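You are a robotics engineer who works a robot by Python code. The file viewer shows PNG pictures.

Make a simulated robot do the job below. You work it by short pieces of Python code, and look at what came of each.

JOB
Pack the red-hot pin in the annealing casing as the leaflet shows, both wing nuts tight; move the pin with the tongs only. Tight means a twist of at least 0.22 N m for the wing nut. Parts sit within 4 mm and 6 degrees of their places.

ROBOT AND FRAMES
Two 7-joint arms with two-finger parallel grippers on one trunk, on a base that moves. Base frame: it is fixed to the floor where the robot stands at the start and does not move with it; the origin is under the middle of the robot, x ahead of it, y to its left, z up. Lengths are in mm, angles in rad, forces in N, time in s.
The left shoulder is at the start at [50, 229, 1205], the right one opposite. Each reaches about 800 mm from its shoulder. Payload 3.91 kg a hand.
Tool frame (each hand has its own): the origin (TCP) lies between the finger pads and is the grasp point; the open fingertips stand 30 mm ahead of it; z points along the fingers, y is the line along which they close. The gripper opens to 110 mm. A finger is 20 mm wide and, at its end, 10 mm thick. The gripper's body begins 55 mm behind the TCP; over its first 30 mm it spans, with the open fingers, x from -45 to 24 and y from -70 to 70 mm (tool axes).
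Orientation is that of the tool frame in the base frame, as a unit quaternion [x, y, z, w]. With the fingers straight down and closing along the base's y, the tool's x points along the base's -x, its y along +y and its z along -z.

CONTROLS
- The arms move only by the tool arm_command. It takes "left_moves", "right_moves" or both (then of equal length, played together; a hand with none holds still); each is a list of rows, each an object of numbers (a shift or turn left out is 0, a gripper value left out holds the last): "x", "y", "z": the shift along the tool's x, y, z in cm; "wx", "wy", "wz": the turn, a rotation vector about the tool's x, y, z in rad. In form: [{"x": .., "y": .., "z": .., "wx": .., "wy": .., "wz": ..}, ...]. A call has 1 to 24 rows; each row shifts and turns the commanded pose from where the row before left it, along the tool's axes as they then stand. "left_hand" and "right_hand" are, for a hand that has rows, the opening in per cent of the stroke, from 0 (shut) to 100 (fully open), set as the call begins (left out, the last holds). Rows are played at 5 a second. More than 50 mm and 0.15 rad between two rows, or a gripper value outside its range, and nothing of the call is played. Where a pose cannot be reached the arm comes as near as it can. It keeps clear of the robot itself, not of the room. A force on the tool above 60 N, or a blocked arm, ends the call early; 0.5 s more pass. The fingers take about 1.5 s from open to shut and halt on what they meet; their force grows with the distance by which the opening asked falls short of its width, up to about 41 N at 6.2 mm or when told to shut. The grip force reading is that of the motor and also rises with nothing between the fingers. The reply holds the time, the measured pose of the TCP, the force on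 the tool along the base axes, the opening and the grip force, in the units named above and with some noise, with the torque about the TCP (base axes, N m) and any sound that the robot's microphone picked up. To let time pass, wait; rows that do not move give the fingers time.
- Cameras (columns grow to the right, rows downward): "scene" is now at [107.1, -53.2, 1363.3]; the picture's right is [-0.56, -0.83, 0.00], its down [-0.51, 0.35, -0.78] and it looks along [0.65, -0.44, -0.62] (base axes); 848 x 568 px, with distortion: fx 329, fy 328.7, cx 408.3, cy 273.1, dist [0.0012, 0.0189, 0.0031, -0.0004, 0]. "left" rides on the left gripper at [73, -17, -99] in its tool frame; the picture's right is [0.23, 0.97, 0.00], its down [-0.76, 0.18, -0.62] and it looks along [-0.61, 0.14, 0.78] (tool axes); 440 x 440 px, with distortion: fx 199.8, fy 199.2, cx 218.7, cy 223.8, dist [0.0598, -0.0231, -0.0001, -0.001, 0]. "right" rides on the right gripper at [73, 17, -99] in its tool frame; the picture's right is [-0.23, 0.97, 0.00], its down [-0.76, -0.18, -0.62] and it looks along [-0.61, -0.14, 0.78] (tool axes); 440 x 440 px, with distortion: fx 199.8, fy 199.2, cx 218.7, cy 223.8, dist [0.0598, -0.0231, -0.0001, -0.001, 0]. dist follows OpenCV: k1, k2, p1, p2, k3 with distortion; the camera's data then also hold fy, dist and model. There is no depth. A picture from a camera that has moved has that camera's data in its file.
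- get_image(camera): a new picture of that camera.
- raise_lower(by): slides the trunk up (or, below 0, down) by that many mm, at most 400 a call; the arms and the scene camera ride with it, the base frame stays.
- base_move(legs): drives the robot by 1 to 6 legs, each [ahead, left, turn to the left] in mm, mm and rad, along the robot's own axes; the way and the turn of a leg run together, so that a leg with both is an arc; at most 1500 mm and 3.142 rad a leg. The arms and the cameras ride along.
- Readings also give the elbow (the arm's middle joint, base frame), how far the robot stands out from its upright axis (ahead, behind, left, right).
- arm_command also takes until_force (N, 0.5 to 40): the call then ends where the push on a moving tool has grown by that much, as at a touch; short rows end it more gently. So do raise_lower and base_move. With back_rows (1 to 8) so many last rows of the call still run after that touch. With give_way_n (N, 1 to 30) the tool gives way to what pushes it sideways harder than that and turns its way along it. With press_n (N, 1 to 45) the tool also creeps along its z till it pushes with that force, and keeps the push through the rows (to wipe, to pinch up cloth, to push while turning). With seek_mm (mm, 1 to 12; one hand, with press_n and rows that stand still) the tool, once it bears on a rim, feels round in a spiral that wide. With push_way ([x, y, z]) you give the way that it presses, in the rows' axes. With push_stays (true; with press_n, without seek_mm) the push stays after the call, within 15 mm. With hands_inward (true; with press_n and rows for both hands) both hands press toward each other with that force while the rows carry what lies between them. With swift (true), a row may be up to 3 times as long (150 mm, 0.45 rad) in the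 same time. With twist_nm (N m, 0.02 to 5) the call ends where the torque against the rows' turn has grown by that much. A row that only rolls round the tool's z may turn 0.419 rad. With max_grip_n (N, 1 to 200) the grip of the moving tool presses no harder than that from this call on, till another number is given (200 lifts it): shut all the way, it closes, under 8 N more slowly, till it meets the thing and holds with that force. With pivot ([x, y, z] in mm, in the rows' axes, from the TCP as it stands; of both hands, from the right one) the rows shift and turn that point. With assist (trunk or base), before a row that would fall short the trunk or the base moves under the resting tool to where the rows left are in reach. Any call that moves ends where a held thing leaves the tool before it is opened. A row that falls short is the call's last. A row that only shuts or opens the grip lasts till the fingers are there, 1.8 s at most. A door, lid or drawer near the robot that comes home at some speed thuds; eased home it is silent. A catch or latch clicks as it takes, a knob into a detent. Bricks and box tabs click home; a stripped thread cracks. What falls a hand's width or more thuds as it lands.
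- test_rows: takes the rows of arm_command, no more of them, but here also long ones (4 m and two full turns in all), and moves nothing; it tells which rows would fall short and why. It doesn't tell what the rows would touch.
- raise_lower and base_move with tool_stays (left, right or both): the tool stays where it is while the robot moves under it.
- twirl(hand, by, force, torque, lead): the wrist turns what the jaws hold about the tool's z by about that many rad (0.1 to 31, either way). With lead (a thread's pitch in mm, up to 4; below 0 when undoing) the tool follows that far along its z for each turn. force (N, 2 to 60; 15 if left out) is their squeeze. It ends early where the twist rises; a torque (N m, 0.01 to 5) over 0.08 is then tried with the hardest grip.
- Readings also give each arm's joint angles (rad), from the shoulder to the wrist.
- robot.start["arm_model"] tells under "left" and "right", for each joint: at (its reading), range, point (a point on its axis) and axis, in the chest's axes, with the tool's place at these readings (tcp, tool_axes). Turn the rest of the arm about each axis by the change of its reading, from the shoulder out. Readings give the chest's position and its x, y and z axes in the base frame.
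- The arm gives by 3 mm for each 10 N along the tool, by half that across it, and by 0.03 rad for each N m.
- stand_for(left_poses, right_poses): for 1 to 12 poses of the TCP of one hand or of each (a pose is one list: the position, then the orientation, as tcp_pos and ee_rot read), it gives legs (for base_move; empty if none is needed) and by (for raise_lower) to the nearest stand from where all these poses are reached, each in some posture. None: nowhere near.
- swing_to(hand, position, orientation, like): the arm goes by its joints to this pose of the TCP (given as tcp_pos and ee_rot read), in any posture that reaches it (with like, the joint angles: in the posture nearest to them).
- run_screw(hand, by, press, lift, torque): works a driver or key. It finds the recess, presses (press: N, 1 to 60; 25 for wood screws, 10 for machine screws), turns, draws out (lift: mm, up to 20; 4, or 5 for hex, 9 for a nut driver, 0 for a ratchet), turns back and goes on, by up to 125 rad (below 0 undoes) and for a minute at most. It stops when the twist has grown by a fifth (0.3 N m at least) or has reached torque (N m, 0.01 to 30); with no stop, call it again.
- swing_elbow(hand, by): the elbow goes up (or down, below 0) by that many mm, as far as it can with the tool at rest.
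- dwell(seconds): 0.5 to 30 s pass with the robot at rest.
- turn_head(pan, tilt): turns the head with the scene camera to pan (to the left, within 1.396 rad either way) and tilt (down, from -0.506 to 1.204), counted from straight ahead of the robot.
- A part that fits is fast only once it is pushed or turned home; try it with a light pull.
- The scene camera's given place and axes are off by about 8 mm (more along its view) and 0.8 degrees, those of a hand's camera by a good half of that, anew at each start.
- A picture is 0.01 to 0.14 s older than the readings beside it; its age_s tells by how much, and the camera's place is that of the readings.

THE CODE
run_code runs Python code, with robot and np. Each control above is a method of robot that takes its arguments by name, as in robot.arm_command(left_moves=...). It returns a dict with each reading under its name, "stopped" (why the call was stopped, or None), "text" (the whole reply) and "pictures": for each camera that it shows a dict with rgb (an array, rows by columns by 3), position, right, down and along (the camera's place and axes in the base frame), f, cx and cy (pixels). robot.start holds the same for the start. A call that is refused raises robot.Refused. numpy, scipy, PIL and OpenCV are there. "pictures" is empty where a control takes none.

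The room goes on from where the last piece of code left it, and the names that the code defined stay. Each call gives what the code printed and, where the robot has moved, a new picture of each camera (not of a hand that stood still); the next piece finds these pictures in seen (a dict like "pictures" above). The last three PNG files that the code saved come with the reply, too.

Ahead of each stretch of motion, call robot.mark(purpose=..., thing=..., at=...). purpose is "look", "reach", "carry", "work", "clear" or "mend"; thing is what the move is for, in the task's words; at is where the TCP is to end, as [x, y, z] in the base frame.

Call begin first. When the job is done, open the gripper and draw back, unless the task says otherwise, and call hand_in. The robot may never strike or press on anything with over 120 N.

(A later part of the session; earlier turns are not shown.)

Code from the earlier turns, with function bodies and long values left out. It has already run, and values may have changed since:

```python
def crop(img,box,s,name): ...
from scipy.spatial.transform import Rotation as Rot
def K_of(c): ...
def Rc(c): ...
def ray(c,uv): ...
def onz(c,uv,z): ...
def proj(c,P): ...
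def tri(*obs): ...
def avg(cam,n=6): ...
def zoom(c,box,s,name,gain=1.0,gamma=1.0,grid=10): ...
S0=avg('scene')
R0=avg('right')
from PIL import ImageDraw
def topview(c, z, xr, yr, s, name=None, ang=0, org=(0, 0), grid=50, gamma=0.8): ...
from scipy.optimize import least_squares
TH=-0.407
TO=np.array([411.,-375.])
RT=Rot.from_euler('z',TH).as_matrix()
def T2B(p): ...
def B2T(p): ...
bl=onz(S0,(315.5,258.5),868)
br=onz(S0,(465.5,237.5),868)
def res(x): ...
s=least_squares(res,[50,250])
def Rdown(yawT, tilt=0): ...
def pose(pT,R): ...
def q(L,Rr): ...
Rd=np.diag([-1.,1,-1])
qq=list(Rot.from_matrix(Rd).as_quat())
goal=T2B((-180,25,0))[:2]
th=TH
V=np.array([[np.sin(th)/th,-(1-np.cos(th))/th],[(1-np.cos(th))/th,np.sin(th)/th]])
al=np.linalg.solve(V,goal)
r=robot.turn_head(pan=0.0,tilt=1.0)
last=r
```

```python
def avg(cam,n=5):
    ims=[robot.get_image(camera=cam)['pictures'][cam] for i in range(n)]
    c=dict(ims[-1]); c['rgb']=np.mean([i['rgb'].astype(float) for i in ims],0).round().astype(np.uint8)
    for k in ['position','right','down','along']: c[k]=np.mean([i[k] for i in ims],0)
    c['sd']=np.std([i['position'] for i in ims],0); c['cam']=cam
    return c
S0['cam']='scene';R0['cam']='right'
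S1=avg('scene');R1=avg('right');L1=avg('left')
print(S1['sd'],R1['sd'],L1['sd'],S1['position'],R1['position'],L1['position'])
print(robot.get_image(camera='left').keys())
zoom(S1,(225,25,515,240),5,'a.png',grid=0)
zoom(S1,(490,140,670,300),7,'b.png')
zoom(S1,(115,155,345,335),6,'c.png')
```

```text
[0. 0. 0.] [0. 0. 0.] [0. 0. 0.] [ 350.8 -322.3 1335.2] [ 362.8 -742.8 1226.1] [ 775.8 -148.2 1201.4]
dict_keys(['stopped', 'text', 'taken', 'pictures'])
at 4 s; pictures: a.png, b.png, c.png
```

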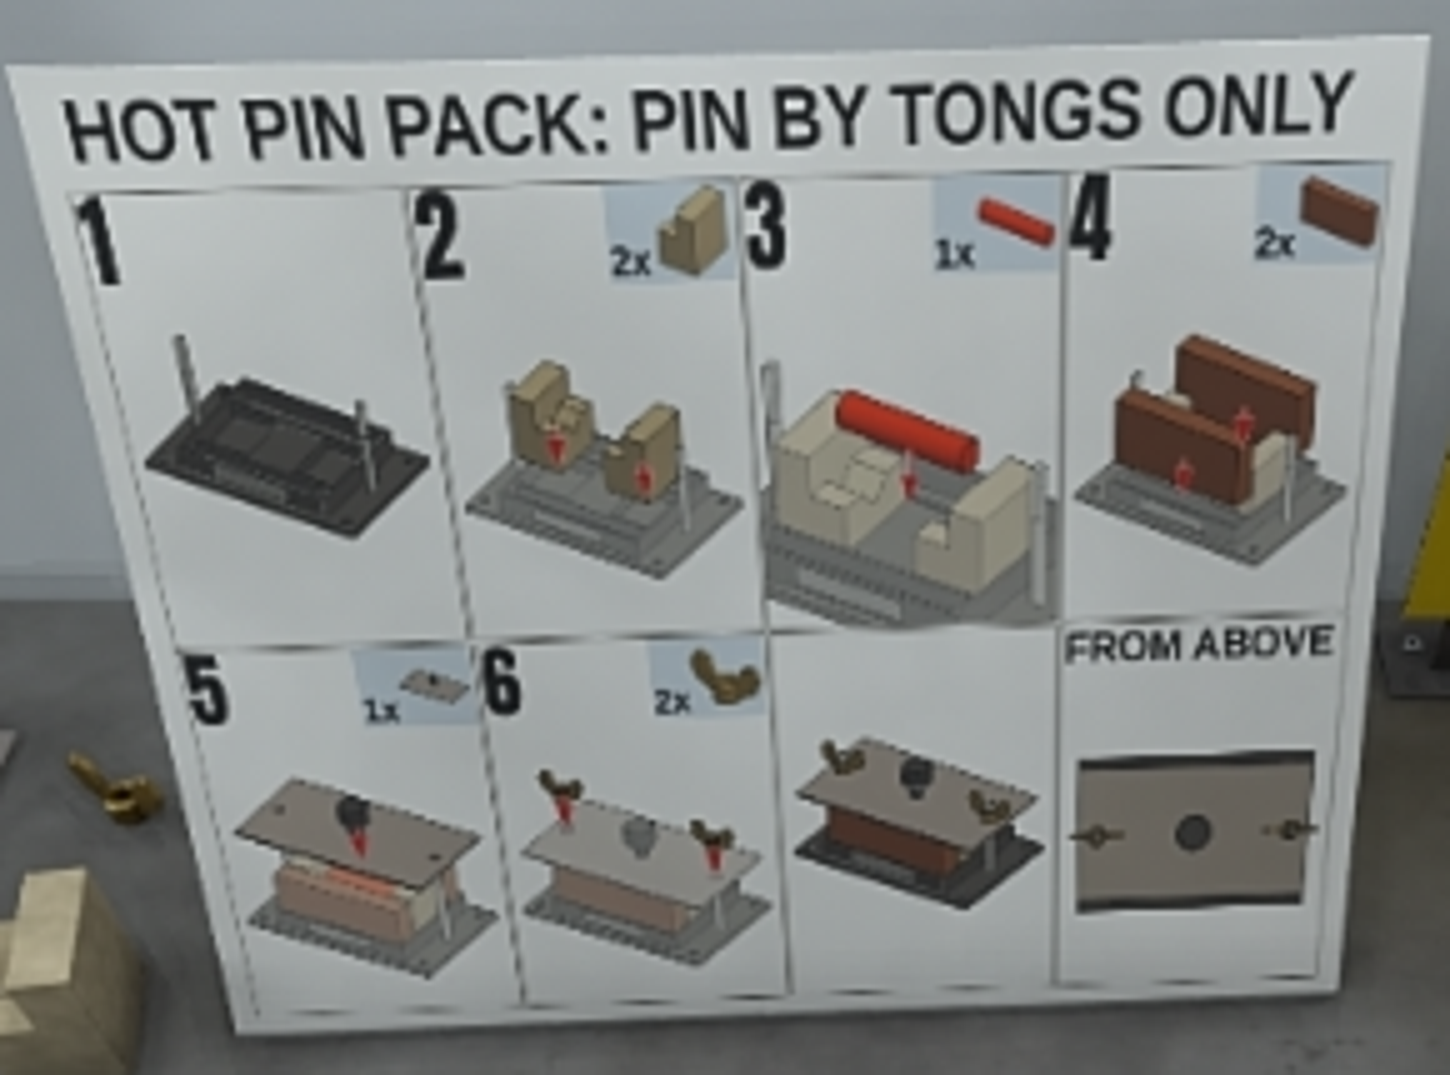

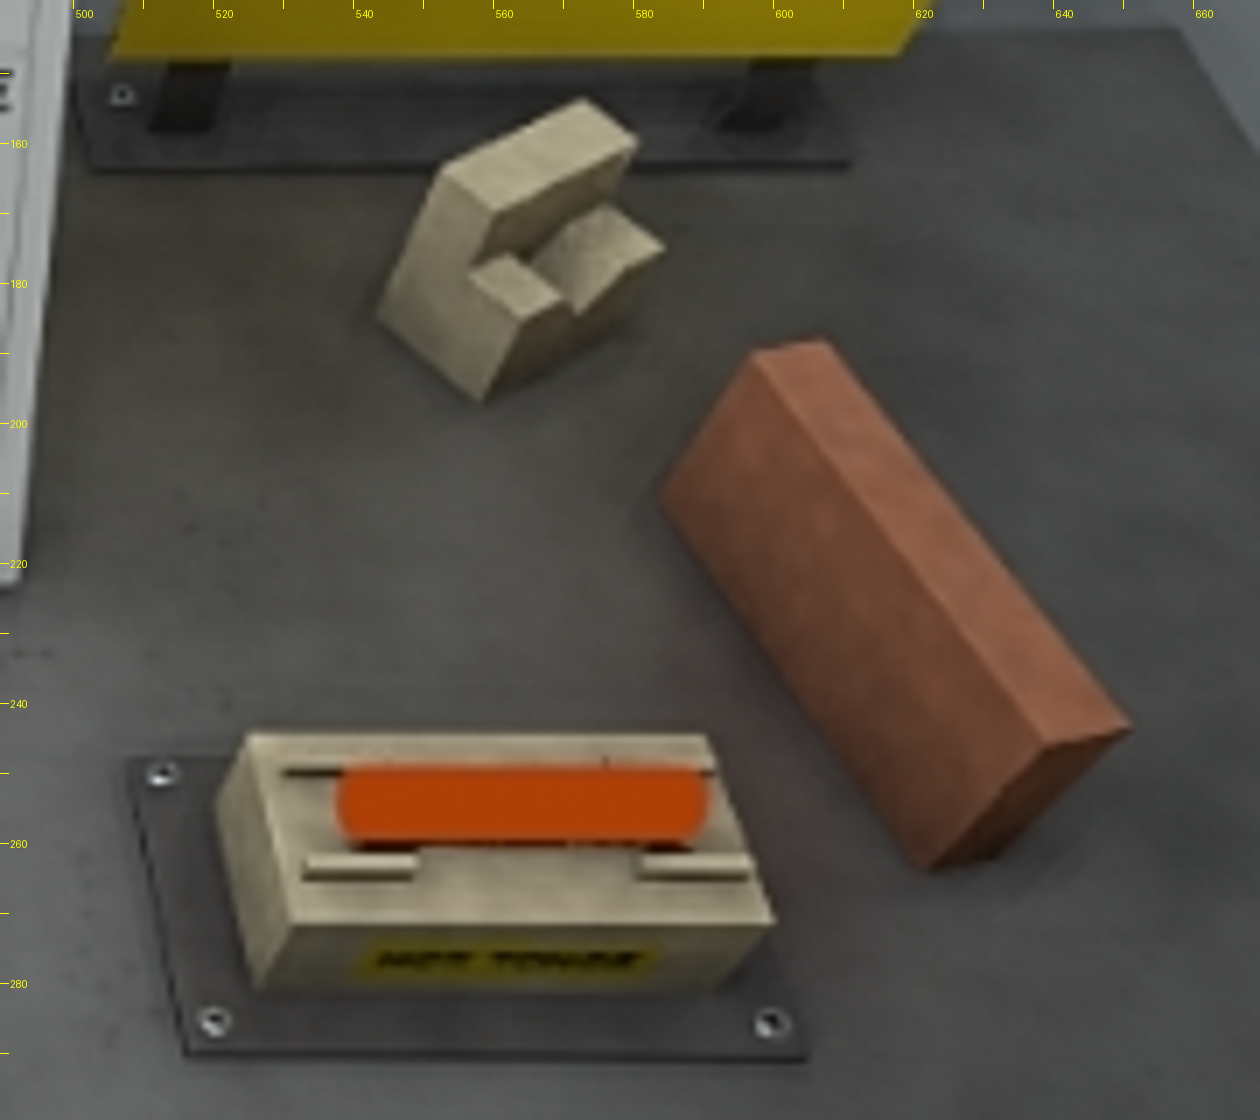

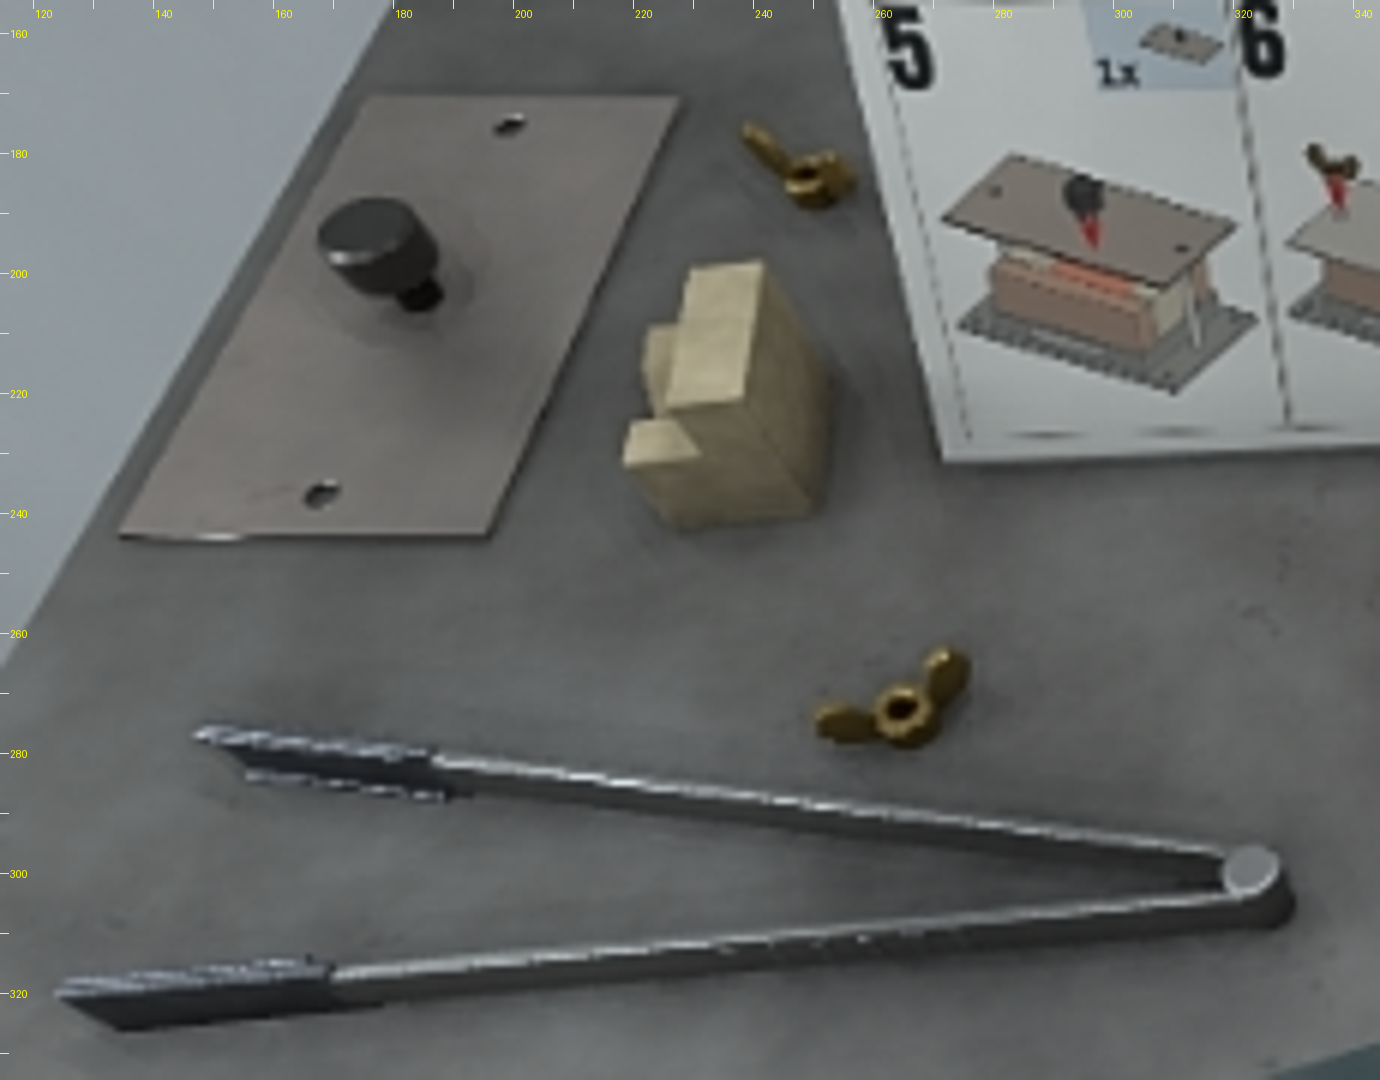

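```python
zoom(L1,(130,0,340,230),5,'a.png')
zoom(R1,(225,95,375,280),6,'b.png')
zoom(S1,(355,250,500,335),8,'c.png',gamma=0.7)
```

```text
at 4 s; pictures: a.png, b.png, c.png
```

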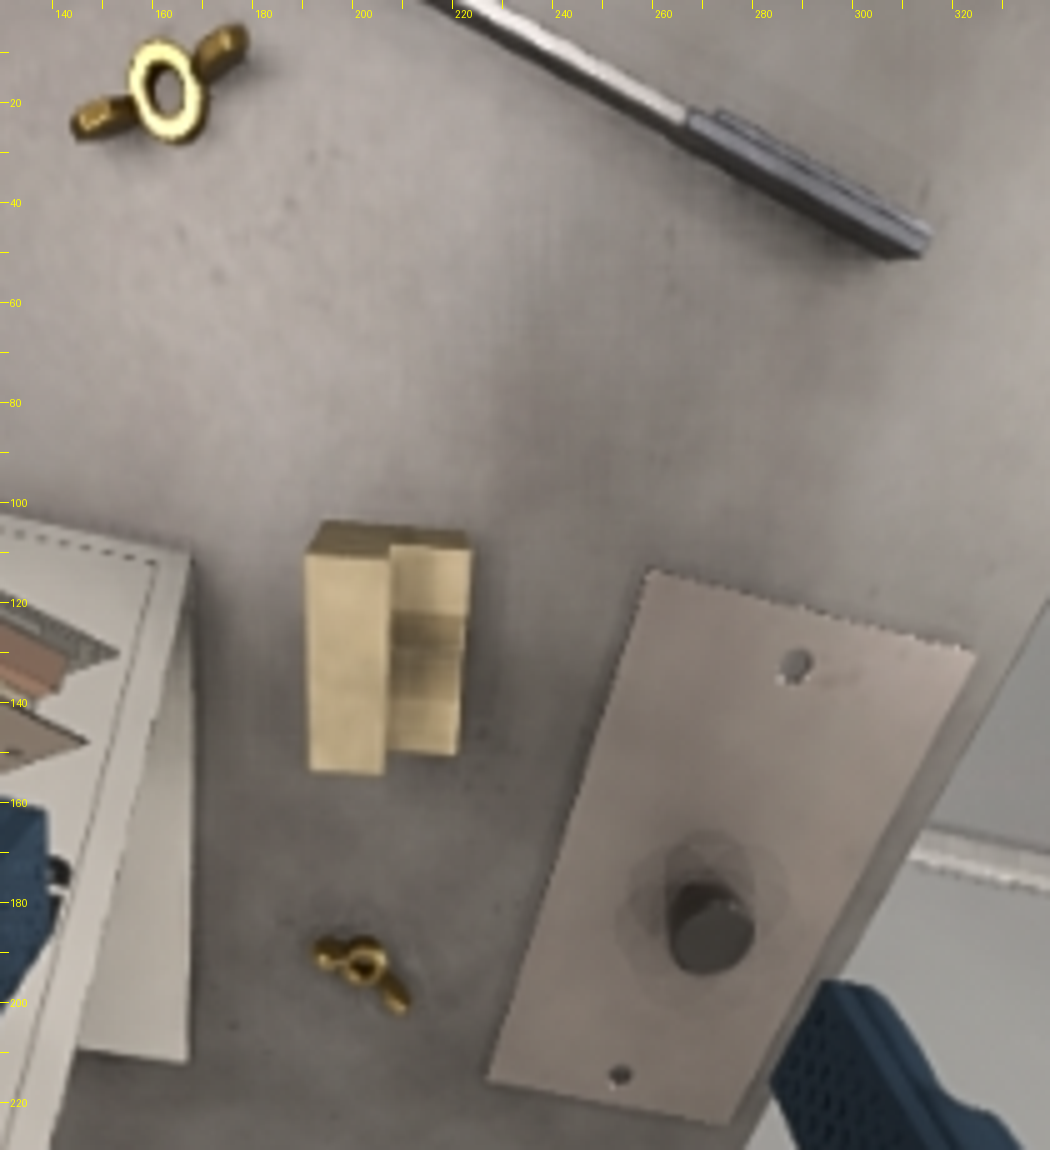

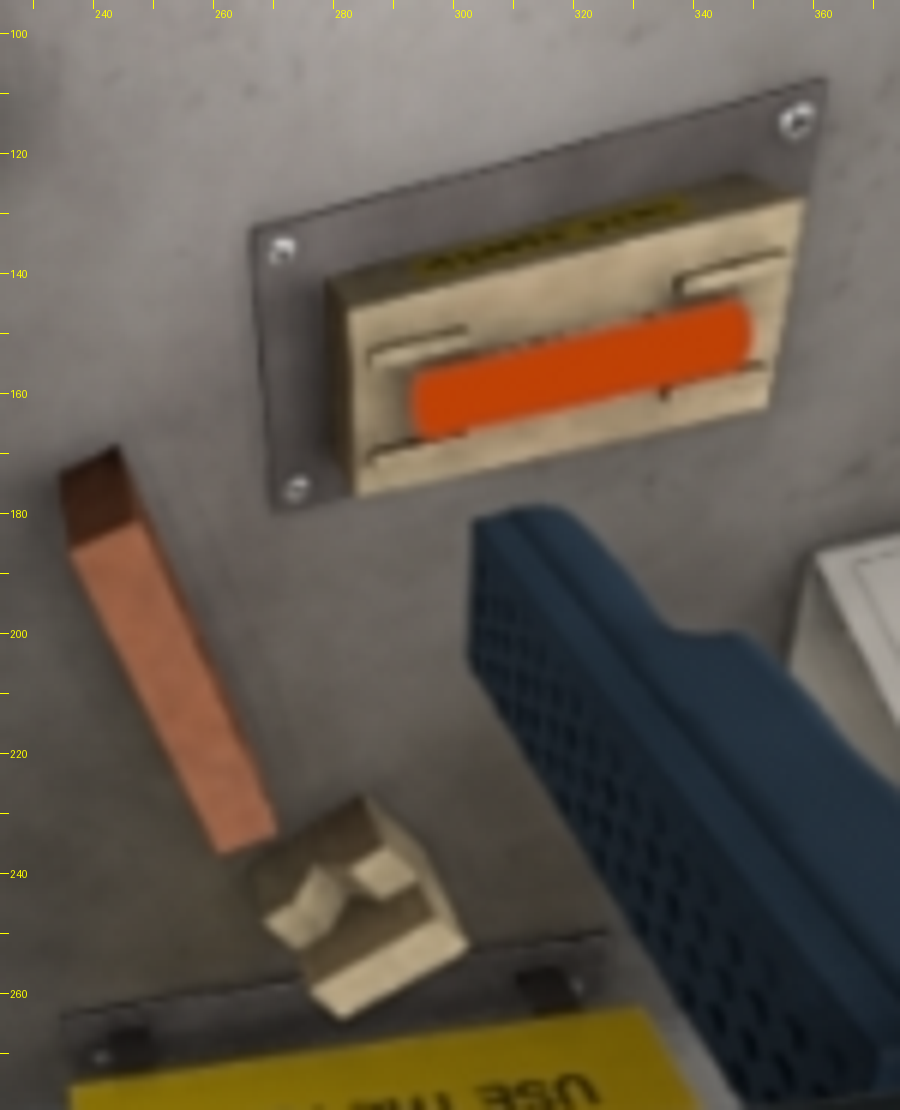

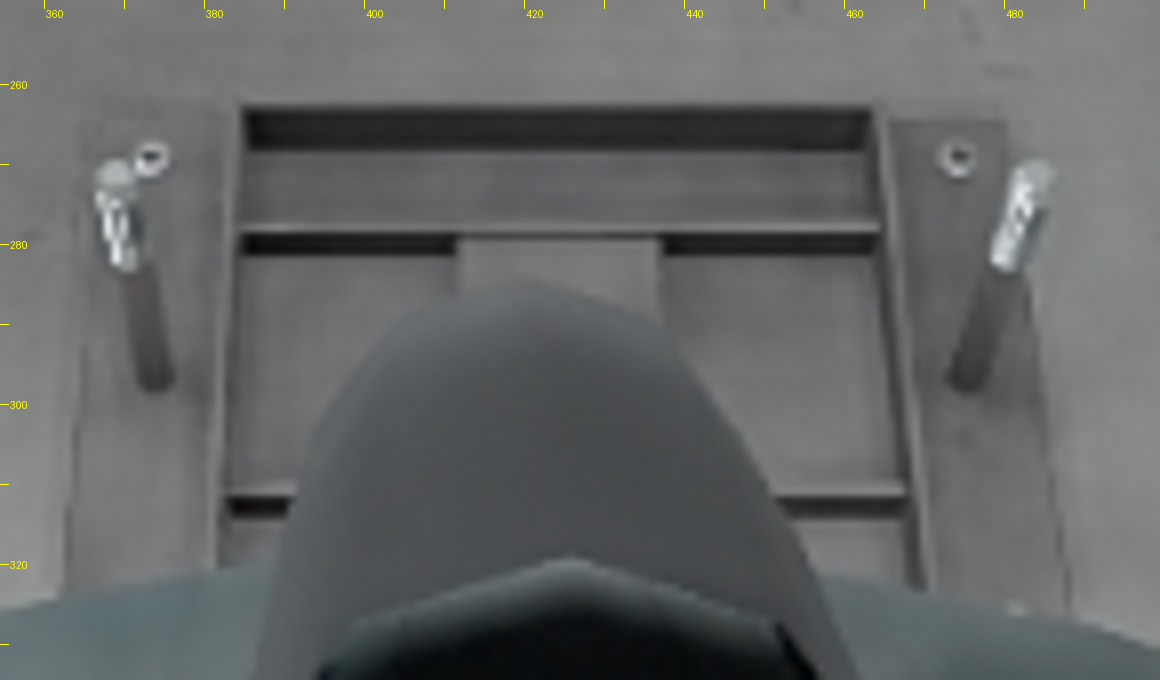

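```python
PICS={'S0':S0,'R0':R0,'S1':S1,'R1':R1,'L1':L1}
OBS=[]
def add(pic,box,s,d,sig=0.4):
    for n,(x,y) in d.items(): OBS.append((pic,n,np.array([x/s+box[0]-0.5,y/s+box[1]-0.5]),sig))
add('S1',(490,140),7,dict(crBL=(162,775),crFL=(214,1022),crFR=(771,1024),ctBL=(248,735),ctBR=(707,736),ctFL=(293,922),ctFR=(777,921),v2A=(441,168),v2B=(585,98),v2C=(641,143),v2D=(494,216),v2E=(521,320),v2F=(667,247),v2G=(483,402),b2FaL=(751,353),b2FaR=(824,339),b2NR=(1133,728),b2NL=(1042,743),b2NLb=(929,872),signL=(122,95)))
add('R1',(225,95),6,dict(crFL=(797,121),crFR=(282,250),ctFL=(806,198),ctFR=(349,309),ctBR=(356,498),ctBL=(768,408),b2NR=(69,551),b2NL=(140,520),b2FaL=(278,832),b2FaR=(220,854),b2NLb=(120,446),v2A=(469,945),v2B=(343,1020),v2C=(311,989),v2D=(438,912),v2E=(385,846),v2F=(263,918),v2G=(364,794),signL=(577,986)))
add('S1',(115,155),6,dict(lidFaL=(366,96),lidFaR=(682,96),lidNR=(490,534),lidNL=(120,534),holeFa=(509,125),holeN=(321,493),v1FaL=(691,268),v1FaR=(762,261),v1NR=(744,399),v1NL=(666,407),v1sh=(623,465),v1NRb=(815,515),nut1=(901,708),nut2=(806,175),leafBL=(944,461),hinge=(1251,870)))
add('L1',(130,0),5,dict(lidNR=(649,568),lidNL=(976,653),lidFaL=(729,1124),lidFaR=(487,1080),holeN=(795,665),holeFa=(620,1076),v1NR=(305,556),v1NL=(389,559),v1FaL=(384,774),v1FaR=(310,770),v1sh=(472,549),v1NRb=(324,521),nut1=(166,91),nut2=(366,963),leafBL=(189,553)))
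add('S1',(355,250),8,dict(cBL=(151,158),cBR=(958,158),studL=(116,175),studR=(1036,175)))
add('S0',(200,200),6,dict(lidFaL=(183,206),lidFaR=(425,186),lidNR=(360,431),lidNL=(73,466),holeFa=(297,210),holeN=(225,423),v1FaL=(516,229),v1FaR=(569,222),v1NR=(583,288),v1NL=(526,296),nut1=(716,477),nut2=(543,205),hinge=(1007,513),leafBL=(698,355)))
add('S0',(380,190),6,dict(cBL=(95,472),cFL=(140,650),cBR=(498,425),studL=(122,398),studR=(549,350),crFL=(688,456),crFR=(982,419),b2FaL=(872,122),b2FaR=(908,112),b2NR=(1106,246),b2NL=(1070,256),b2NLb=(1039,352),ctFR=(963,350),ctFL=(715,380),b1FL=(240,674),b1FR=(610,623),b1BR=(586,579),b1BL=(226,632),b1FLb=(240,786),b1FRb=(592,731)))
add('R0',(40,160),6,dict(cFR=(895,295),crFR=(322,381),crBL=(692,554),studR=(870,555),b2NR=(62,553),b2NL=(122,545),b2FaR=(238,768),b2NLb=(203,450),b1FR=(970,217),b1BR=(958,277),b1FRb=(978,138),ctFR=(320,458)))
add('R0',(240,160),6,dict(cFL=(160,362),cBL=(80,558),studL=(145,610),hinge=(320,490),nut1=(504,597),b1FL=(191,268),b1BL=(174,328),b1FLb=(152,186)))
OBS.append(('R1','cFR',np.array([430.,36]),1.0));OBS.append(('R1','cBR',np.array([405.,124]),1.0))
CAL={k:np.zeros(6) for k in ['scene','left','right']}
def cal(c,m=None):
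    m=CAL[c['cam']] if m is None else m
    Rn=Rc(c); R=Rn@Rot.from_rotvec(m[:3]).as_matrix(); d=dict(c)
    d['position']=np.array(c['position'])+Rn@m[3:]; d['right'],d['down'],d['along']=R.T; return d
def BA(show=True):
    from collections import Counter
    cnt=Counter(o[1] for o in OBS); names=[n for n in cnt if cnt[n]>=2]
    ob=[o for o in OBS if cnt[o[1]]>=2]
    P0=np.array([tri(*[(cal(PICS[o[0]]),o[2]) for o in ob if o[1]==n])[0] for n in names])
    cams=['scene','left','right']; idx={n:i for i,n in enumerate(names)}
    by={p:[o for o in ob if o[0]==p] for p in PICS}; by={p:v for p,v in by.items() if v}
    pri=np.array([[.01]*3+[6,6,8],[.006]*3+[3,3,4],[.006]*3+[3,3,4]])
    def res(x):
        m=x[:18].reshape(3,6);P=x[18:].reshape(-1,3);out=[]
        for p,v in by.items():
            c=cal(PICS[p],m[cams.index(PICS[p]['cam'])])
            out.append(((proj(c,P[[idx[o[1]] for o in v]])-np.array([o[2] for o in v]))/np.array([o[3] for o in v])[:,None]).ravel())
        out.append((m/pri).ravel()); return np.concatenate(out)
    x0=np.concatenate([np.concatenate([CAL[k] for k in cams]),P0.ravel()])
    s=least_squares(res,x0,x_scale='jac',loss='soft_l1',f_scale=1.5)
    cov=np.linalg.inv(s.jac.T@s.jac); sd=np.sqrt(np.diag(cov))
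    for i,k in enumerate(cams):
        CAL[k]=s.x[6*i:6*i+6]; print(k,CAL[k].round(4),sd[6*i:6*i+6].round(4))
    P=s.x[18:].reshape(-1,3); r=s.fun[:-18].reshape(-1,2); print('rms',np.sqrt((r**2).mean()))
    ol=[o for v in by.values() for o in v]
    print([(o[0],o[1],rr.round(1).tolist()) for o,rr in zip(ol,r) if np.abs(rr).max()>2.2])
    PT={n:B2T(P[i]) for n,i in idx.items()}
    if show:
        for n,i in idx.items(): print(n,PT[n].round(1),sd[18+3*i:21+3*i].round(1))
    return PT
np.set_printoptions(suppress=True,linewidth=150)
PT=BA()
```

```text
scene [-0.0105 -0.0094 -0.01   -3.944  -4.2029 -4.6849] [0.0025 0.0016 0.0019 2.2709 2.4484 2.2762]
left [-0.0002  0.0052  0.0003  0.7169  1.0889 -0.678 ] [0.0048 0.0046 0.0035 2.1868 2.5971 2.2117]
right [ 0.0075  0.0035 -0.0018 -3.1707 -7.2799 -1.8203] [0.0044 0.0021 0.0017 2.1077 2.8063 2.0589]
rms 0.4602106597454
[]
crBL [ 282.9 -156.   853.2] [3.5 3.5 5. ]
crFL [ 206.6 -155.5  856. ] [2.  1.7 2.3]
crFR [ 207.7 -290.   856.6] [2.1 1.7 2.4]
ctBL [ 271.6 -166.1  886.7] [2.3 1.8 2.5]
ctBR [ 272.9 -278.5  886.6] [2.3 1.8 2.6]
ctFL [ 216.4 -166.7  886.8] [2.1 1.7 2.3]
ctFR [ 217.6 -278.9  887.3] [2.1 1.7 2.4]
v2A [ 457.2 -246.6  905.8] [3.  2.1 3. ]
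v2B [ 487.9 -294.   906.6] [3.2 2.3 3.1]
v2C [ 468.5 -305.1  906. ] [3.2 2.3 3.1]
v2D [ 438.4 -257.6  904.7] [3.  2.1 3. ]
v2E [ 422.2 -270.1  882.2] [2.9 2.1 3. ]
v2F [ 450.  -317.6  883.8] [3.1 2.3 3.1]
v2G [ 420.2 -270.3  852.7] [2.9 2.1 3.1]
b2FaL [ 384.6 -312.2  905.9] [2.7 2.1 2.8]
b2FaR [ 389.7 -332.6  906.7] [2.8 2.1 2.9]
b2NR [ 261.4 -364.5  905.8] [2.3 1.9 2.6]
b2NL [ 256.6 -343.3  905. ] [2.3 1.8 2.5]
b2NLb [ 255.  -343.7  854.1] [2.2 1.8 2.6]
signL [ 550.4 -182.8  857. ] [3.4 2.2 3.3]
lidFaL [487.6 542.8 853.6] [3.8 2.5 3.2]
lidFaR [490.9 431.9 851.4] [3.5 2.4 3.1]
lidNR [290.3 429.3 853.1] [2.2 2.1 2.5]
lidNL [289.7 540.9 852.2] [2.3 2.3 2.5]
holeFa [473.8 487.2 853.3] [3.5 2.4 3.1]
holeN [305.2 485.3 854.1] [2.3 2.2 2.5]
v1FaL [351.4 361.1 906.4] [2.2 2.1 2.6]
v1FaR [355.  340.  906.2] [2.2 2.2 2.6]
v1NR [301.4 330.5 905.3] [2.1 2.1 2.4]
v1NL [296.9 351.6 906.6] [2.1 2.1 2.5]
v1sh [293.  373.4 884.2] [2.1 2.1 2.6]
v1NRb [300.8 331.2 852. ] [2.2 2.1 2.7]
nut1 [223.4 282.2 861.1] [2.1 2.  2.2]
nut2 [440.  368.8 862.3] [2.9 2.3 3. ]
leafBL [318.1 293.3 856.4] [2.2 2.2 2.5]
hinge [165.6 169.5 874.6] [2.2 2.  2.6]
cBL [233.6  95.  860.1] [2.6 2.  3. ]
cBR [236.8 -80.4 859. ] [2.2 1.9 2.6]
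studL [180.7  91.1 936. ] [2.2 2.  2.6]
studR [183.9 -76.8 935. ] [2.3 2.1 2.8]
cFL [127.2  94.2 858. ] [2.4 2.  2.9]
b1FL [ 57.5  71.1 907. ] [2.  1.9 2.7]
b1FR [ 62.4 -60.1 905.9] [2.1 2.1 3.1]
b1BR [ 86.  -60.7 904.7] [2.2 2.2 3.2]
b1BL [ 78.3  72.3 908.6] [2.1 2.  2.6]
b1FLb [ 59.4  69.7 850.8] [2.  1.9 2.7]
b1FRb [ 62.9 -61.  852.3] [2.2 2.2 3.4]
cFR [127.2 -81.9 860. ] [2.2 1.8 2.8]
at 4 s; pictures: none, as the robot has not moved
```

```python
def overlay(c,segs,box,s,name,gamma=0.8,col=(0,255,0),pts=None,gain=1.0):
    im=zoom(c,box,s,name,gamma=gamma,gain=gain); d=ImageDraw.Draw(im)
    for a,b in segs:
        P=np.linspace(a,b,8); q=(P-c['position'])@Rc(c)
        if (q[:,2]<5).any() or (np.hypot(q[:,0],q[:,1])/q[:,2]>1.9).any(): continue
        uv=(proj(c,P)+0.5-np.array(box[:2]))*s
        d.line([tuple(p) for p in uv],fill=col,width=1)
    if pts is not None:
        for p in (proj(c,pts)+0.5-np.array(box[:2]))*s: d.ellipse([p[0]-2,p[1]-2,p[0]+2,p[1]+2],outline=(255,0,255))
    im.save(name)
def boxsegs(lo,hi):
    import itertools
    V=[np.array(v,float) for v in itertools.product(*zip(lo,hi))]
    return [(V[i],V[j]) for i in range(8) for j in range(i+1,8) if bin(i^j).count('1')==1]
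def xf(segs,R,p): return [(R@a+p,R@b+p) for a,b in segs]
G=boxsegs((-45,-70,-85),(24,70,-55))+boxsegs((-10,55,-55),(10,65,30))+boxsegs((-10,-65,-55),(10,-55,30))
cm=np.array([73,17,-99.]); Mr=np.array([[-.23,.97,0],[-.76,-.18,-.62],[-.61,-.14,.78]]).T
G+=xf(boxsegs((-21,-21,-25),(21,21,0)),Mr,cm)
overlay(cal(S0),xf(G,np.diag([-1.,1,-1]),np.array([352.9,-398.7,1126.2])),(450,20,650,280),4.5,'a.png')
print({k:seen[k]['position'] for k in seen})
c=cal(S1)
def u(x,y,box=(355,250),s=8): return (x/s+box[0]-.5,y/s+box[1]-.5)
c0=cal(S0); c1=cal(R0)
for n,a,b in [('rimBL',(235,104),(136,435)),('rimBR',(880,103),(459,397)),('platBL',(456,236),(266,477)),('platBR',(661,236),(366,463)),('floorBL',(247,150),(160,466)),('pocketfloorBL',(243,255),(168,504))]:
    p,e=tri((c,u(*a)),(c0,u(*b,box=(380,190),s=6))); print(n,B2T(p).round(1),e)
zoom(S0,(385,240,490,325),12,'b.png',gamma=0.6)
zoom(R0,(175,175,280,270),11,'c.png',gamma=0.7)
```

```text
{'scene': array([ 350.8, -322.3, 1335.2]), 'right': array([ 362.8, -742.8, 1226.1]), 'left': array([ 775.8, -148.2, 1201.4])}
rimBL [238.8  76.7 873.4] [np.float64(0.3), np.float64(0.3)]
rimBR [239.3 -61.7 875.3] [np.float64(0.5), np.float64(0.5)]
platBL [209.4  28.4 867.7] [np.float64(0.4), np.float64(0.4)]
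platBR [209.6 -14.2 868.8] [np.float64(0.0), np.float64(0.0)]
floorBL [230.3  71.3 864.9] [np.float64(3.2), np.float64(3.2)]
pocketfloorBL [205.1  71.6 864.1] [np.float64(2.3), np.float64(2.3)]
at 4 s; pictures: a.png, b.png, c.png
```

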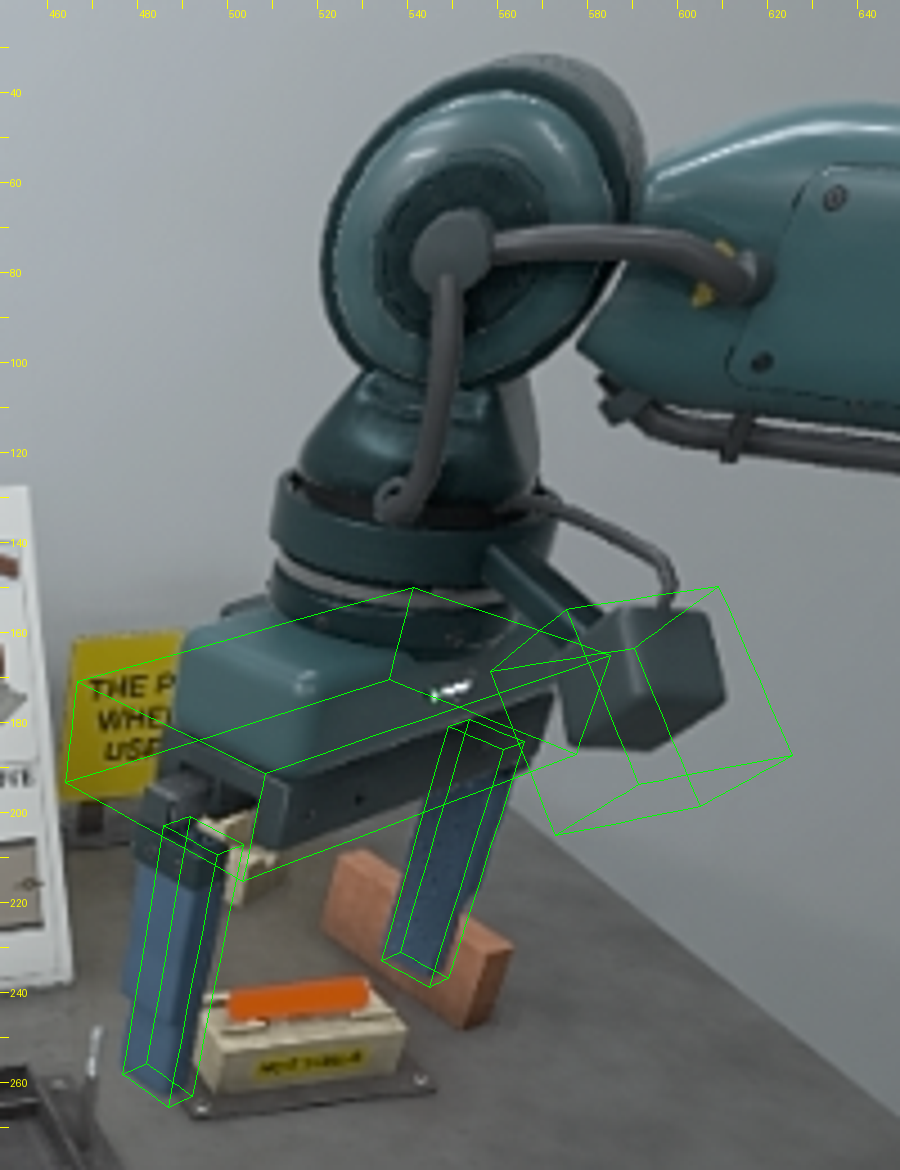

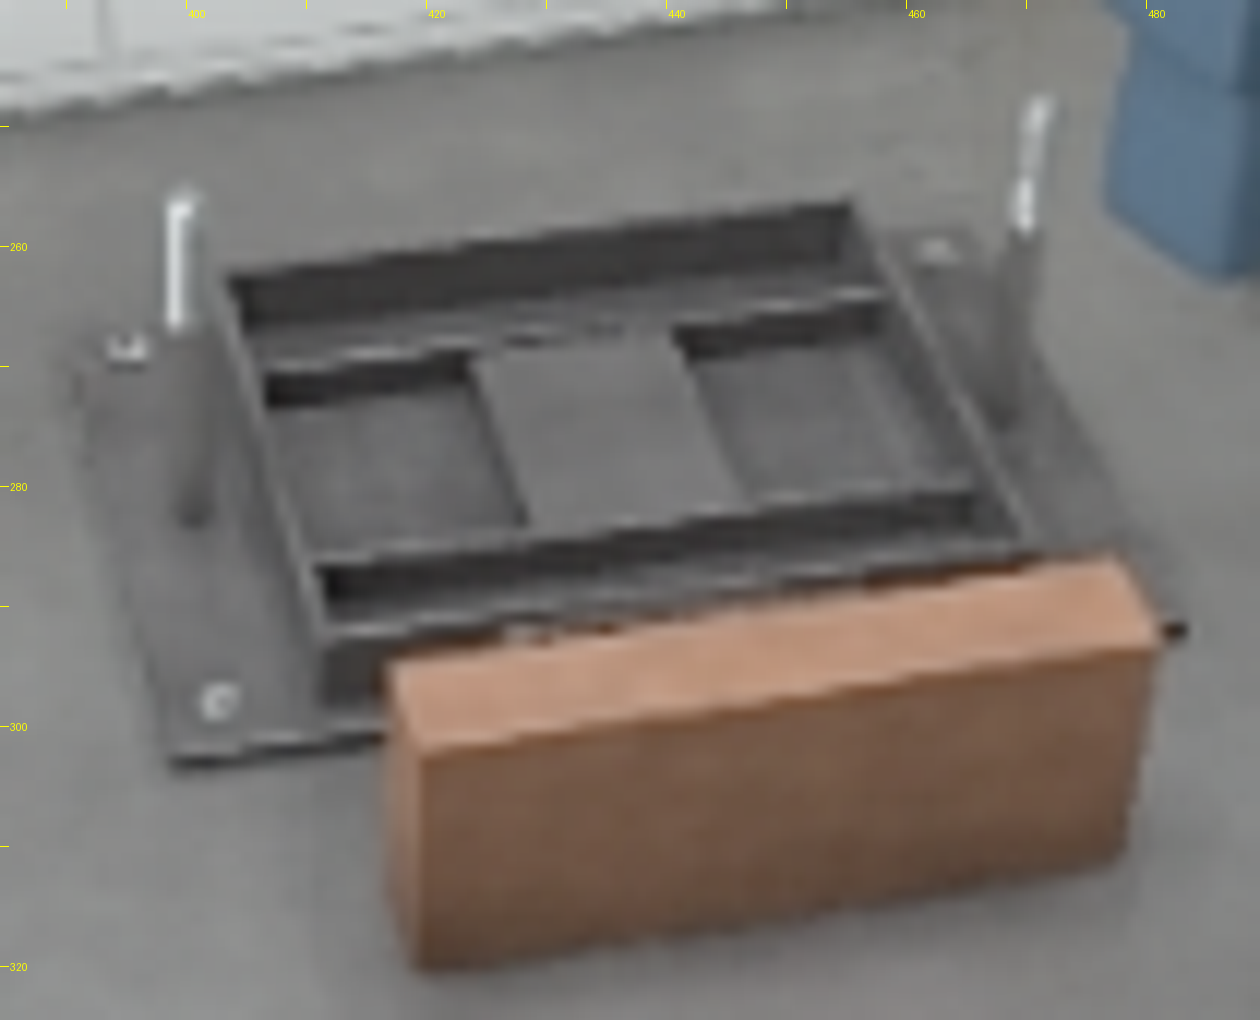

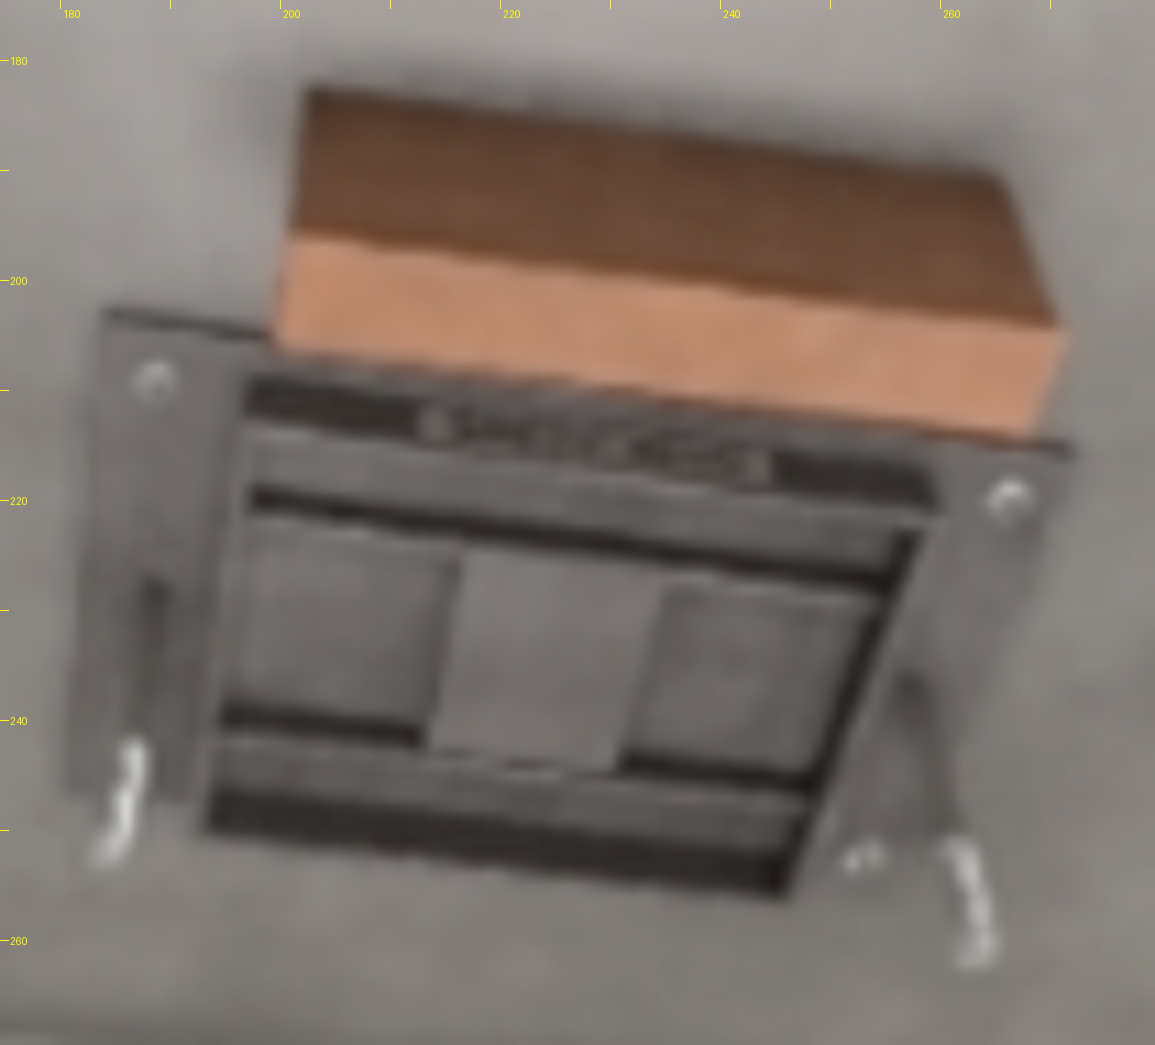

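```python
from scipy.interpolate import CubicSpline, PchipInterpolator
from scipy.spatial.transform import Slerp, RotationSpline
D=np.deg2rad
def Rg(yaw,lean=0,roll=0):  # degrees, table frame
    return Rot.from_euler('z',D(yaw)).as_matrix()@np.diag([-1.,1,-1])@Rot.from_euler('y',D(lean)).as_matrix()@Rot.from_euler('x',D(roll)).as_matrix()
def angs(R):
    y=R[:,1]; yaw=np.degrees(np.arctan2(-y[0],y[1])); M=Rg(yaw).T@R
    return np.array([yaw,np.degrees(np.arctan2(-M[2,0],M[0,0])),np.degrees(np.arcsin(-y[2]))])
# nominal camera mounts (tool frame), refined from readings
MP={'left':[], 'right':[]}
def logmount(r,pics):
    for h in ['left','right']:
        if h in pics and (h+'_tcp_pos') in r:
            R=Rot.from_quat(r[h+'_ee_rot']).as_matrix(); c=pics[h]
            MP[h].append(np.r_[R.T@(np.array(c['position'])-r[h+'_tcp_pos']),Rot.from_matrix(R.T@Rc(c)).as_rotvec()])
logmount(robot.start,robot.start['pictures']); logmount(last,seen)
print(np.array(MP['left']).round(3),np.array(MP['right']).round(3))
def tool_from(c):
    m=np.mean(MP[c['cam']],0); R=Rc(c)@Rot.from_rotvec(m[3:]).as_matrix().T
    return B2T(np.array(c['position'])-R@m[:3]),RT.T@R
def now(h): return tool_from(dict(robot.get_image(camera=h)['pictures'][h],cam=h))
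def rows_of(ps,Rs):
    rows=[]
    for i in range(1,len(ps)):
        d=Rs[i-1].T@(ps[i]-ps[i-1])/10; w=Rot.from_matrix(Rs[i-1].T@Rs[i]).as_rotvec()
        rows.append(dict(zip(['x','y','z','wx','wy','wz'],[round(float(v),5) for v in np.r_[d,w]])))
    return rows
def plan(start,wps,v=36,w=0.125,n=None,ease=True):
    # start (p,R); wps: [(p,yaw,lean[,roll])]; yaw unwrapped by the caller
    p0,R0_=start; a0=angs(R0_)
    y1=wps[0][1]
    if len(start)>2: a0[0]=start[2]
    else: a0[0]+=360*np.round((y1-a0[0])/360)
    X=np.array([np.r_[p0,a0]]+[np.r_[q[0],q[1],q[2],q[3] if len(q)>3 else 0] for q in wps],float)
    dl=np.maximum(np.linalg.norm(np.diff(X[:,:3],axis=0),axis=1)/v,np.linalg.norm(np.diff(D(X[:,3:]),axis=0),axis=1)/w)+1e-3
    t=np.r_[0,np.cumsum(dl)]; f=PchipInterpolator(t,X)
    tt=np.linspace(0,t[-1],400); Y=f(tt)
    ds=np.maximum(np.linalg.norm(np.diff(Y[:,:3],axis=0),axis=1)/v,np.linalg.norm(np.diff(D(Y[:,3:]),axis=0),axis=1)/w)+1e-9
    s=np.r_[0,np.cumsum(ds)]
    N=n or max(1,int(np.ceil(s[-1]+(1.2 if ease else 0))))
    wt=np.ones(N)
    if ease and N>=4: wt[0]=.6;wt[-1]=.4;wt[-2]=.85
    sk=np.r_[0,np.cumsum(wt)]/wt.sum()*s[-1]
    Z=f(np.interp(sk,s,tt))
    ps=[z[:3] for z in Z]; Rs=[Rg(*z[3:]) for z in Z]; Rs[0]=R0_
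    return ps,Rs
# obstacles (table frame) for a clearance check
def gpts(h,gap):
    P=[]
    for sy in (-1,1):
        for z in np.linspace(-55,30,9):
            for x in (-10,10):
                for y in (gap/2,gap/2+(10 if z>8 else 15)): P.append((x,sy*y,z))
    for x in (-45,-10,24):
        for y in np.linspace(-70,70,7):
            for z in (-55,-85,-105): P.append((x,y,z))
    cy=-17 if h=='left' else 17
    for dx in (-16,0,20):
        for dy in (-18,18):
            for dz in (-30,-10,10): P.append((73+dx,cy+dy,-99+dz))
    for a in np.linspace(0,6.28,9)[:-1]:
        for z in (-125,-160,-190,-225): P.append((48*np.cos(a),48*np.sin(a),z))
    return np.array(P,float)
def obox(c,half,yaw=0,pitch=0): return (np.array(c,float),np.array(half,float),Rot.from_euler('ZY',[D(yaw),D(pitch)]).as_matrix())
OB={'leaflet':obox((330+72,82,852+130),(3,212,152),3.1,29),'leafback':obox((400,82,852+60),(70,212,60),3.1),
 'sign':obox((575,-275,930),(35,115,78),1),'studL':obox((180.7,91.1,894),(4,4,42)),'studR':obox((183.9,-76.8,894),(4,4,42)),
 'rim':obox((182.3,7.2,863),(58,70,11.5),1.1),'cradle':obox((245,-222,870),(28,57,18)),'pin':obox((245,-222,897),(9,41,9)),
 'brick1':obox((71,5.5,879),(11,66,27),2.5),'brick2':obox((323,-338,879),(66,11,27),13.8),'knob':obox((389,486,872),(15,15,20)),
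 'table':obox((280,10,832),(290,540,20))}
def clear(h,ps,Rs,gap,skip=(),extra=None):
    G=gpts(h,gap)
    if extra is not None: G=np.r_[G,extra]
    W=[]
    for i in range(len(ps)-1):
        for f in (0.5,1): W.append((G@Rs[i].T+ps[i])*(1-f)+(G@Rs[i+1].T+ps[i+1])*f)
    W=np.concatenate(W); out={}
    for n,(c,hf,R) in OB.items():
        if n in skip: continue
        q=np.abs((W-c)@R)-hf; d=np.linalg.norm(np.maximum(q,0),axis=1)+np.minimum(q.max(1),0)
        if d.min()<40: out[n]=round(float(d.min()),1)
    return out
def test(h,ps,Rs):
    k=int(np.ceil((len(ps)-1)/24)); idx=list(range(0,len(ps)-1,k))+[len(ps)-1]
    return robot.test_rows(**{h+'_moves':rows_of([ps[i] for i in idx],[Rs[i] for i in idx])})['text']
sL=now('left');sR=now('right');print(sL[0],angs(sL[1]),sR[0],angs(sR[1]))
ps,Rs=plan(sL,[((322,365,1010),80,22),((326,353,960),100,25),((326,352,900),100,25)])
print(len(ps),clear('left',ps,Rs,75),test('left',ps,Rs))
ps,Rs=plan(sL,[((326,352,900),100,25),((300,352,1000),100,25),((183,-38,1000),91,25),((183,-38,906),91,25),((183,-38,1000),91,25),((166,325,960),91,-35),((166,325,884),91,-35),((166,300,1100),91,55),((245,-222,1040),91,55),((182,7,1030),91,55)])
print(len(ps),test('left',ps,Rs))
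ps,Rs=plan(sR,[((400,-300,1020),-120,20),((454,-282,960),-147,25),((454,-282,900),-147,25)])
print(len(ps),clear('right',ps,Rs,75),test('right',ps,Rs))
ps,Rs=plan(sR,[((400,-300,1020),-120,20),((454,-282,900),-147,25),((400,-282,1000),-147,25),((182,50,1000),-89,25),((182,50,906),-89,25),((71,5,1000),-89,0),((71,5,920),-89,0)])
print(len(ps),test('right',ps,Rs))
```

```text
[[ 73.731 -15.453 -99.     -0.566  -0.45    1.288]
 [ 72.95  -15.526 -99.9    -0.566  -0.451   1.289]] [[  72.5     16.9    -99.2     -0.481   -0.603    1.723]
 [  71.754   17.682 -100.5     -0.478   -0.601    1.724]]
[ 318.51387647  368.45403669 1101.96001735] [ 0.22388451 -0.00826451  0.00208099] [ 173.35203909 -373.98189459 1126.14709793] [0.1278885  0.08401603 0.00912213]
19 {'leaflet': 39.0, 'table': 16.6} every row is in reach
83 every row is in reach
25 {'sign': 30.4, 'brick2': 28.6, 'table': 16.6} right hand would fall short: row 22, 23, 24 (row 22: joint 1, 2 at its end (1 is at the shoulder); short by 36.0 mm and 0.052 rad; another posture of the arm reaches the last pose; with assist the robot looks for a place from which the rows are in reach)
47 right hand would fall short: row 10, 11, 12, 17, 18, 19, 20, 21, 22, 23 (row 10: joint 1, 2 at its end (1 is at the shoulder); short by 12.0 mm and 0.035 rad; another posture of the arm reaches the last pose; with assist the robot looks for a place from which the rows are in reach)
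at 4 s; pictures: scene
```

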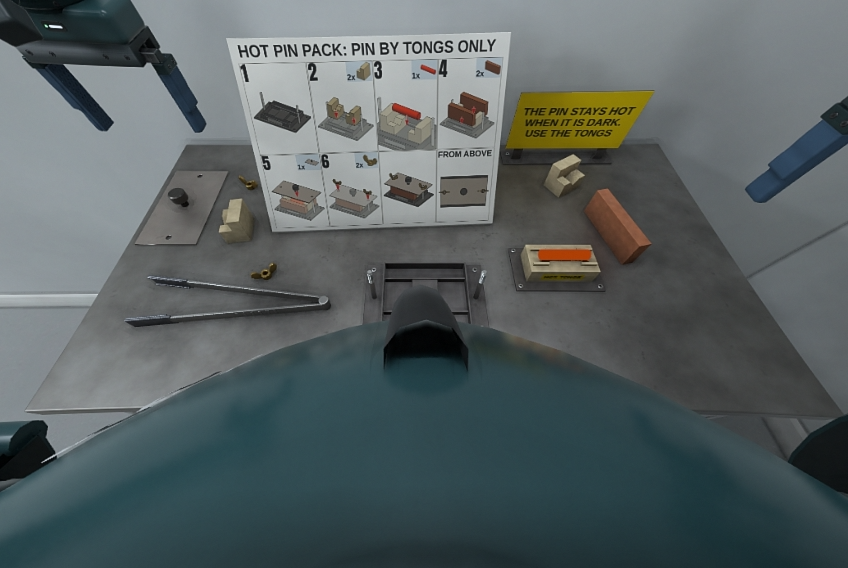

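```python
AM=robot.start['arm_model']
def fk(h,q,chest=None):
    m=AM[h]; R=np.eye(3); p=np.zeros(3); pts=[]
    for i in range(7):
        a=np.array(m['axis'][i],float); a/=np.linalg.norm(a); o=np.array(m['point'][i],float)
        pts.append(R@o+p)
        Ri=Rot.from_rotvec(a*(q[i]-m['at'][i])).as_matrix()
        p=R@(o-Ri@o)+p; R=R@Ri
    ch=CH if chest is None else chest
    return ch[1]@(R@np.array(m['tcp'])+p)+ch[0], ch[1]@R@np.array(m['tool_axes']).T, np.array(pts)@ch[1].T+ch[0]
def chest_of(r): return (B2T(r['chest position']),RT.T@np.array(r['chest axes']).T)
CH=chest_of(last); print(CH)
def ik(h,p,R,q0,wq=0.3,elbow_z=None):
    lo,hi=np.array(AM[h]['range']).T
    def res(q):
        pp,RR,pts=fk(h,q); r=np.r_[pp-p,200*Rot.from_matrix(R.T@RR).as_rotvec(),wq*(q-q0)]
        return r if elbow_z is None else np.r_[r,0.05*(pts[3][2]-elbow_z)]
    s=least_squares(res,np.clip(q0,lo+.021,hi-.021),bounds=(lo+.02,hi-.02)); return s.x,np.linalg.norm(s.fun[:6])
for h in ['left','right']:
    y=-17 if h=='left' else 17
    m=np.mean(MP[h],0); MP[h]+= [np.r_[73,y,-99,m[3:]]]*6
    print(fk(h,last[h+'_joint angles'])[0],now(h)[0])
LOG=[]
def short(r,h):
    f=RT.T@np.array(r[h+'_wrist_force']); tq=RT.T@np.array(r[h+'_wrist_torque'])
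    print(h,'t',r['time_s'],'stop:',r['stopped'],'tcp',B2T(r[h+'_tcp_pos']).round(1),angs(RT.T@Rot.from_quat(r[h+'_ee_rot']).as_matrix()).round(1),'F',f.round(1),'T',tq.round(2),'gap',r[h+'_finger_gap'],'grip',r[h+'_gripper_force'],'q',r[h+'_joint angles'],'elb',B2T(r[h+'_elbow']).round())
    known=('time_s','left_','right_','trunk travel','robot x','stands out','chest ','head pan')
    ex=[l for l in r['text'].split('\n') if not l.startswith(known)]
    if ex: print('   ',ex)
def play(h,ps,Rs,gap=None,**kw):
    global last,CH
    rows=rows_of(ps,Rs); k=int(np.ceil(len(rows)/24)); m=int(np.ceil(len(rows)/k))
    for i in range(0,len(rows),m):
        a={h+'_moves':rows[i:i+m]}; a.update(kw)
        if gap is not None: a[h+'_hand']=float(np.clip(gap/1.1,0,100))
        r=robot.arm_command(**a); last=r; LOG.append(r); CH=chest_of(r); logmount(r,r['pictures']); short(r,h)
        if r['stopped']: break
    return r
def mark(pu,thing,pT): robot.mark(purpose=pu,thing=thing,at=[round(float(v),1) for v in T2B(pT)])
def snap(cam,name,n=4):
    PICS[name]=avg(cam,n); return PICS[name]
ps,Rs=plan(now('left'),[((322,368,1020),75,20),((326,362,965),100,25)])
print(len(ps),clear('left',ps,Rs,78))
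mark('reach','V-block at the left',(326,352,900))
r=play('left',ps,Rs,gap=78)
L2=snap('left','L2'); S2=snap('scene','S2')
zoom(L2,(70,60,370,330),4,'a.png')
```

```text
(array([-180.37379714,   23.84582362, 1205.4       ]), array([[ 0.99997411, -0.00255461,  0.        ],
       [ 0.00255461,  0.99997411,  0.        ],
       [ 0.        ,  0.        ,  1.        ]]))
[ 318.66127352  369.27233012 1103.12513473] [ 318.25412077  369.5859032  1102.29743937]
[ 173.58868467 -373.82129492 1126.74476232] [ 174.00735168 -373.76202296 1126.78360221]
17 {}
left t 7.8 stop: None tcp [325.2 364.3 964.3] [100.1  25.2   0. ] F [-0.1 -0.1  0.1] T [-0.01 -0.01 -0.01] gap 77.9 grip 0.1 q [1.379, 1.096, -1.511, 1.426, -1.237, 1.251, -1.157] elb [  24.  520. 1176.]
    ["left joints allow a turn about the tool's z of: [1.745, -4.189]"]
at 8 s; pictures: scene, left, a.png
```

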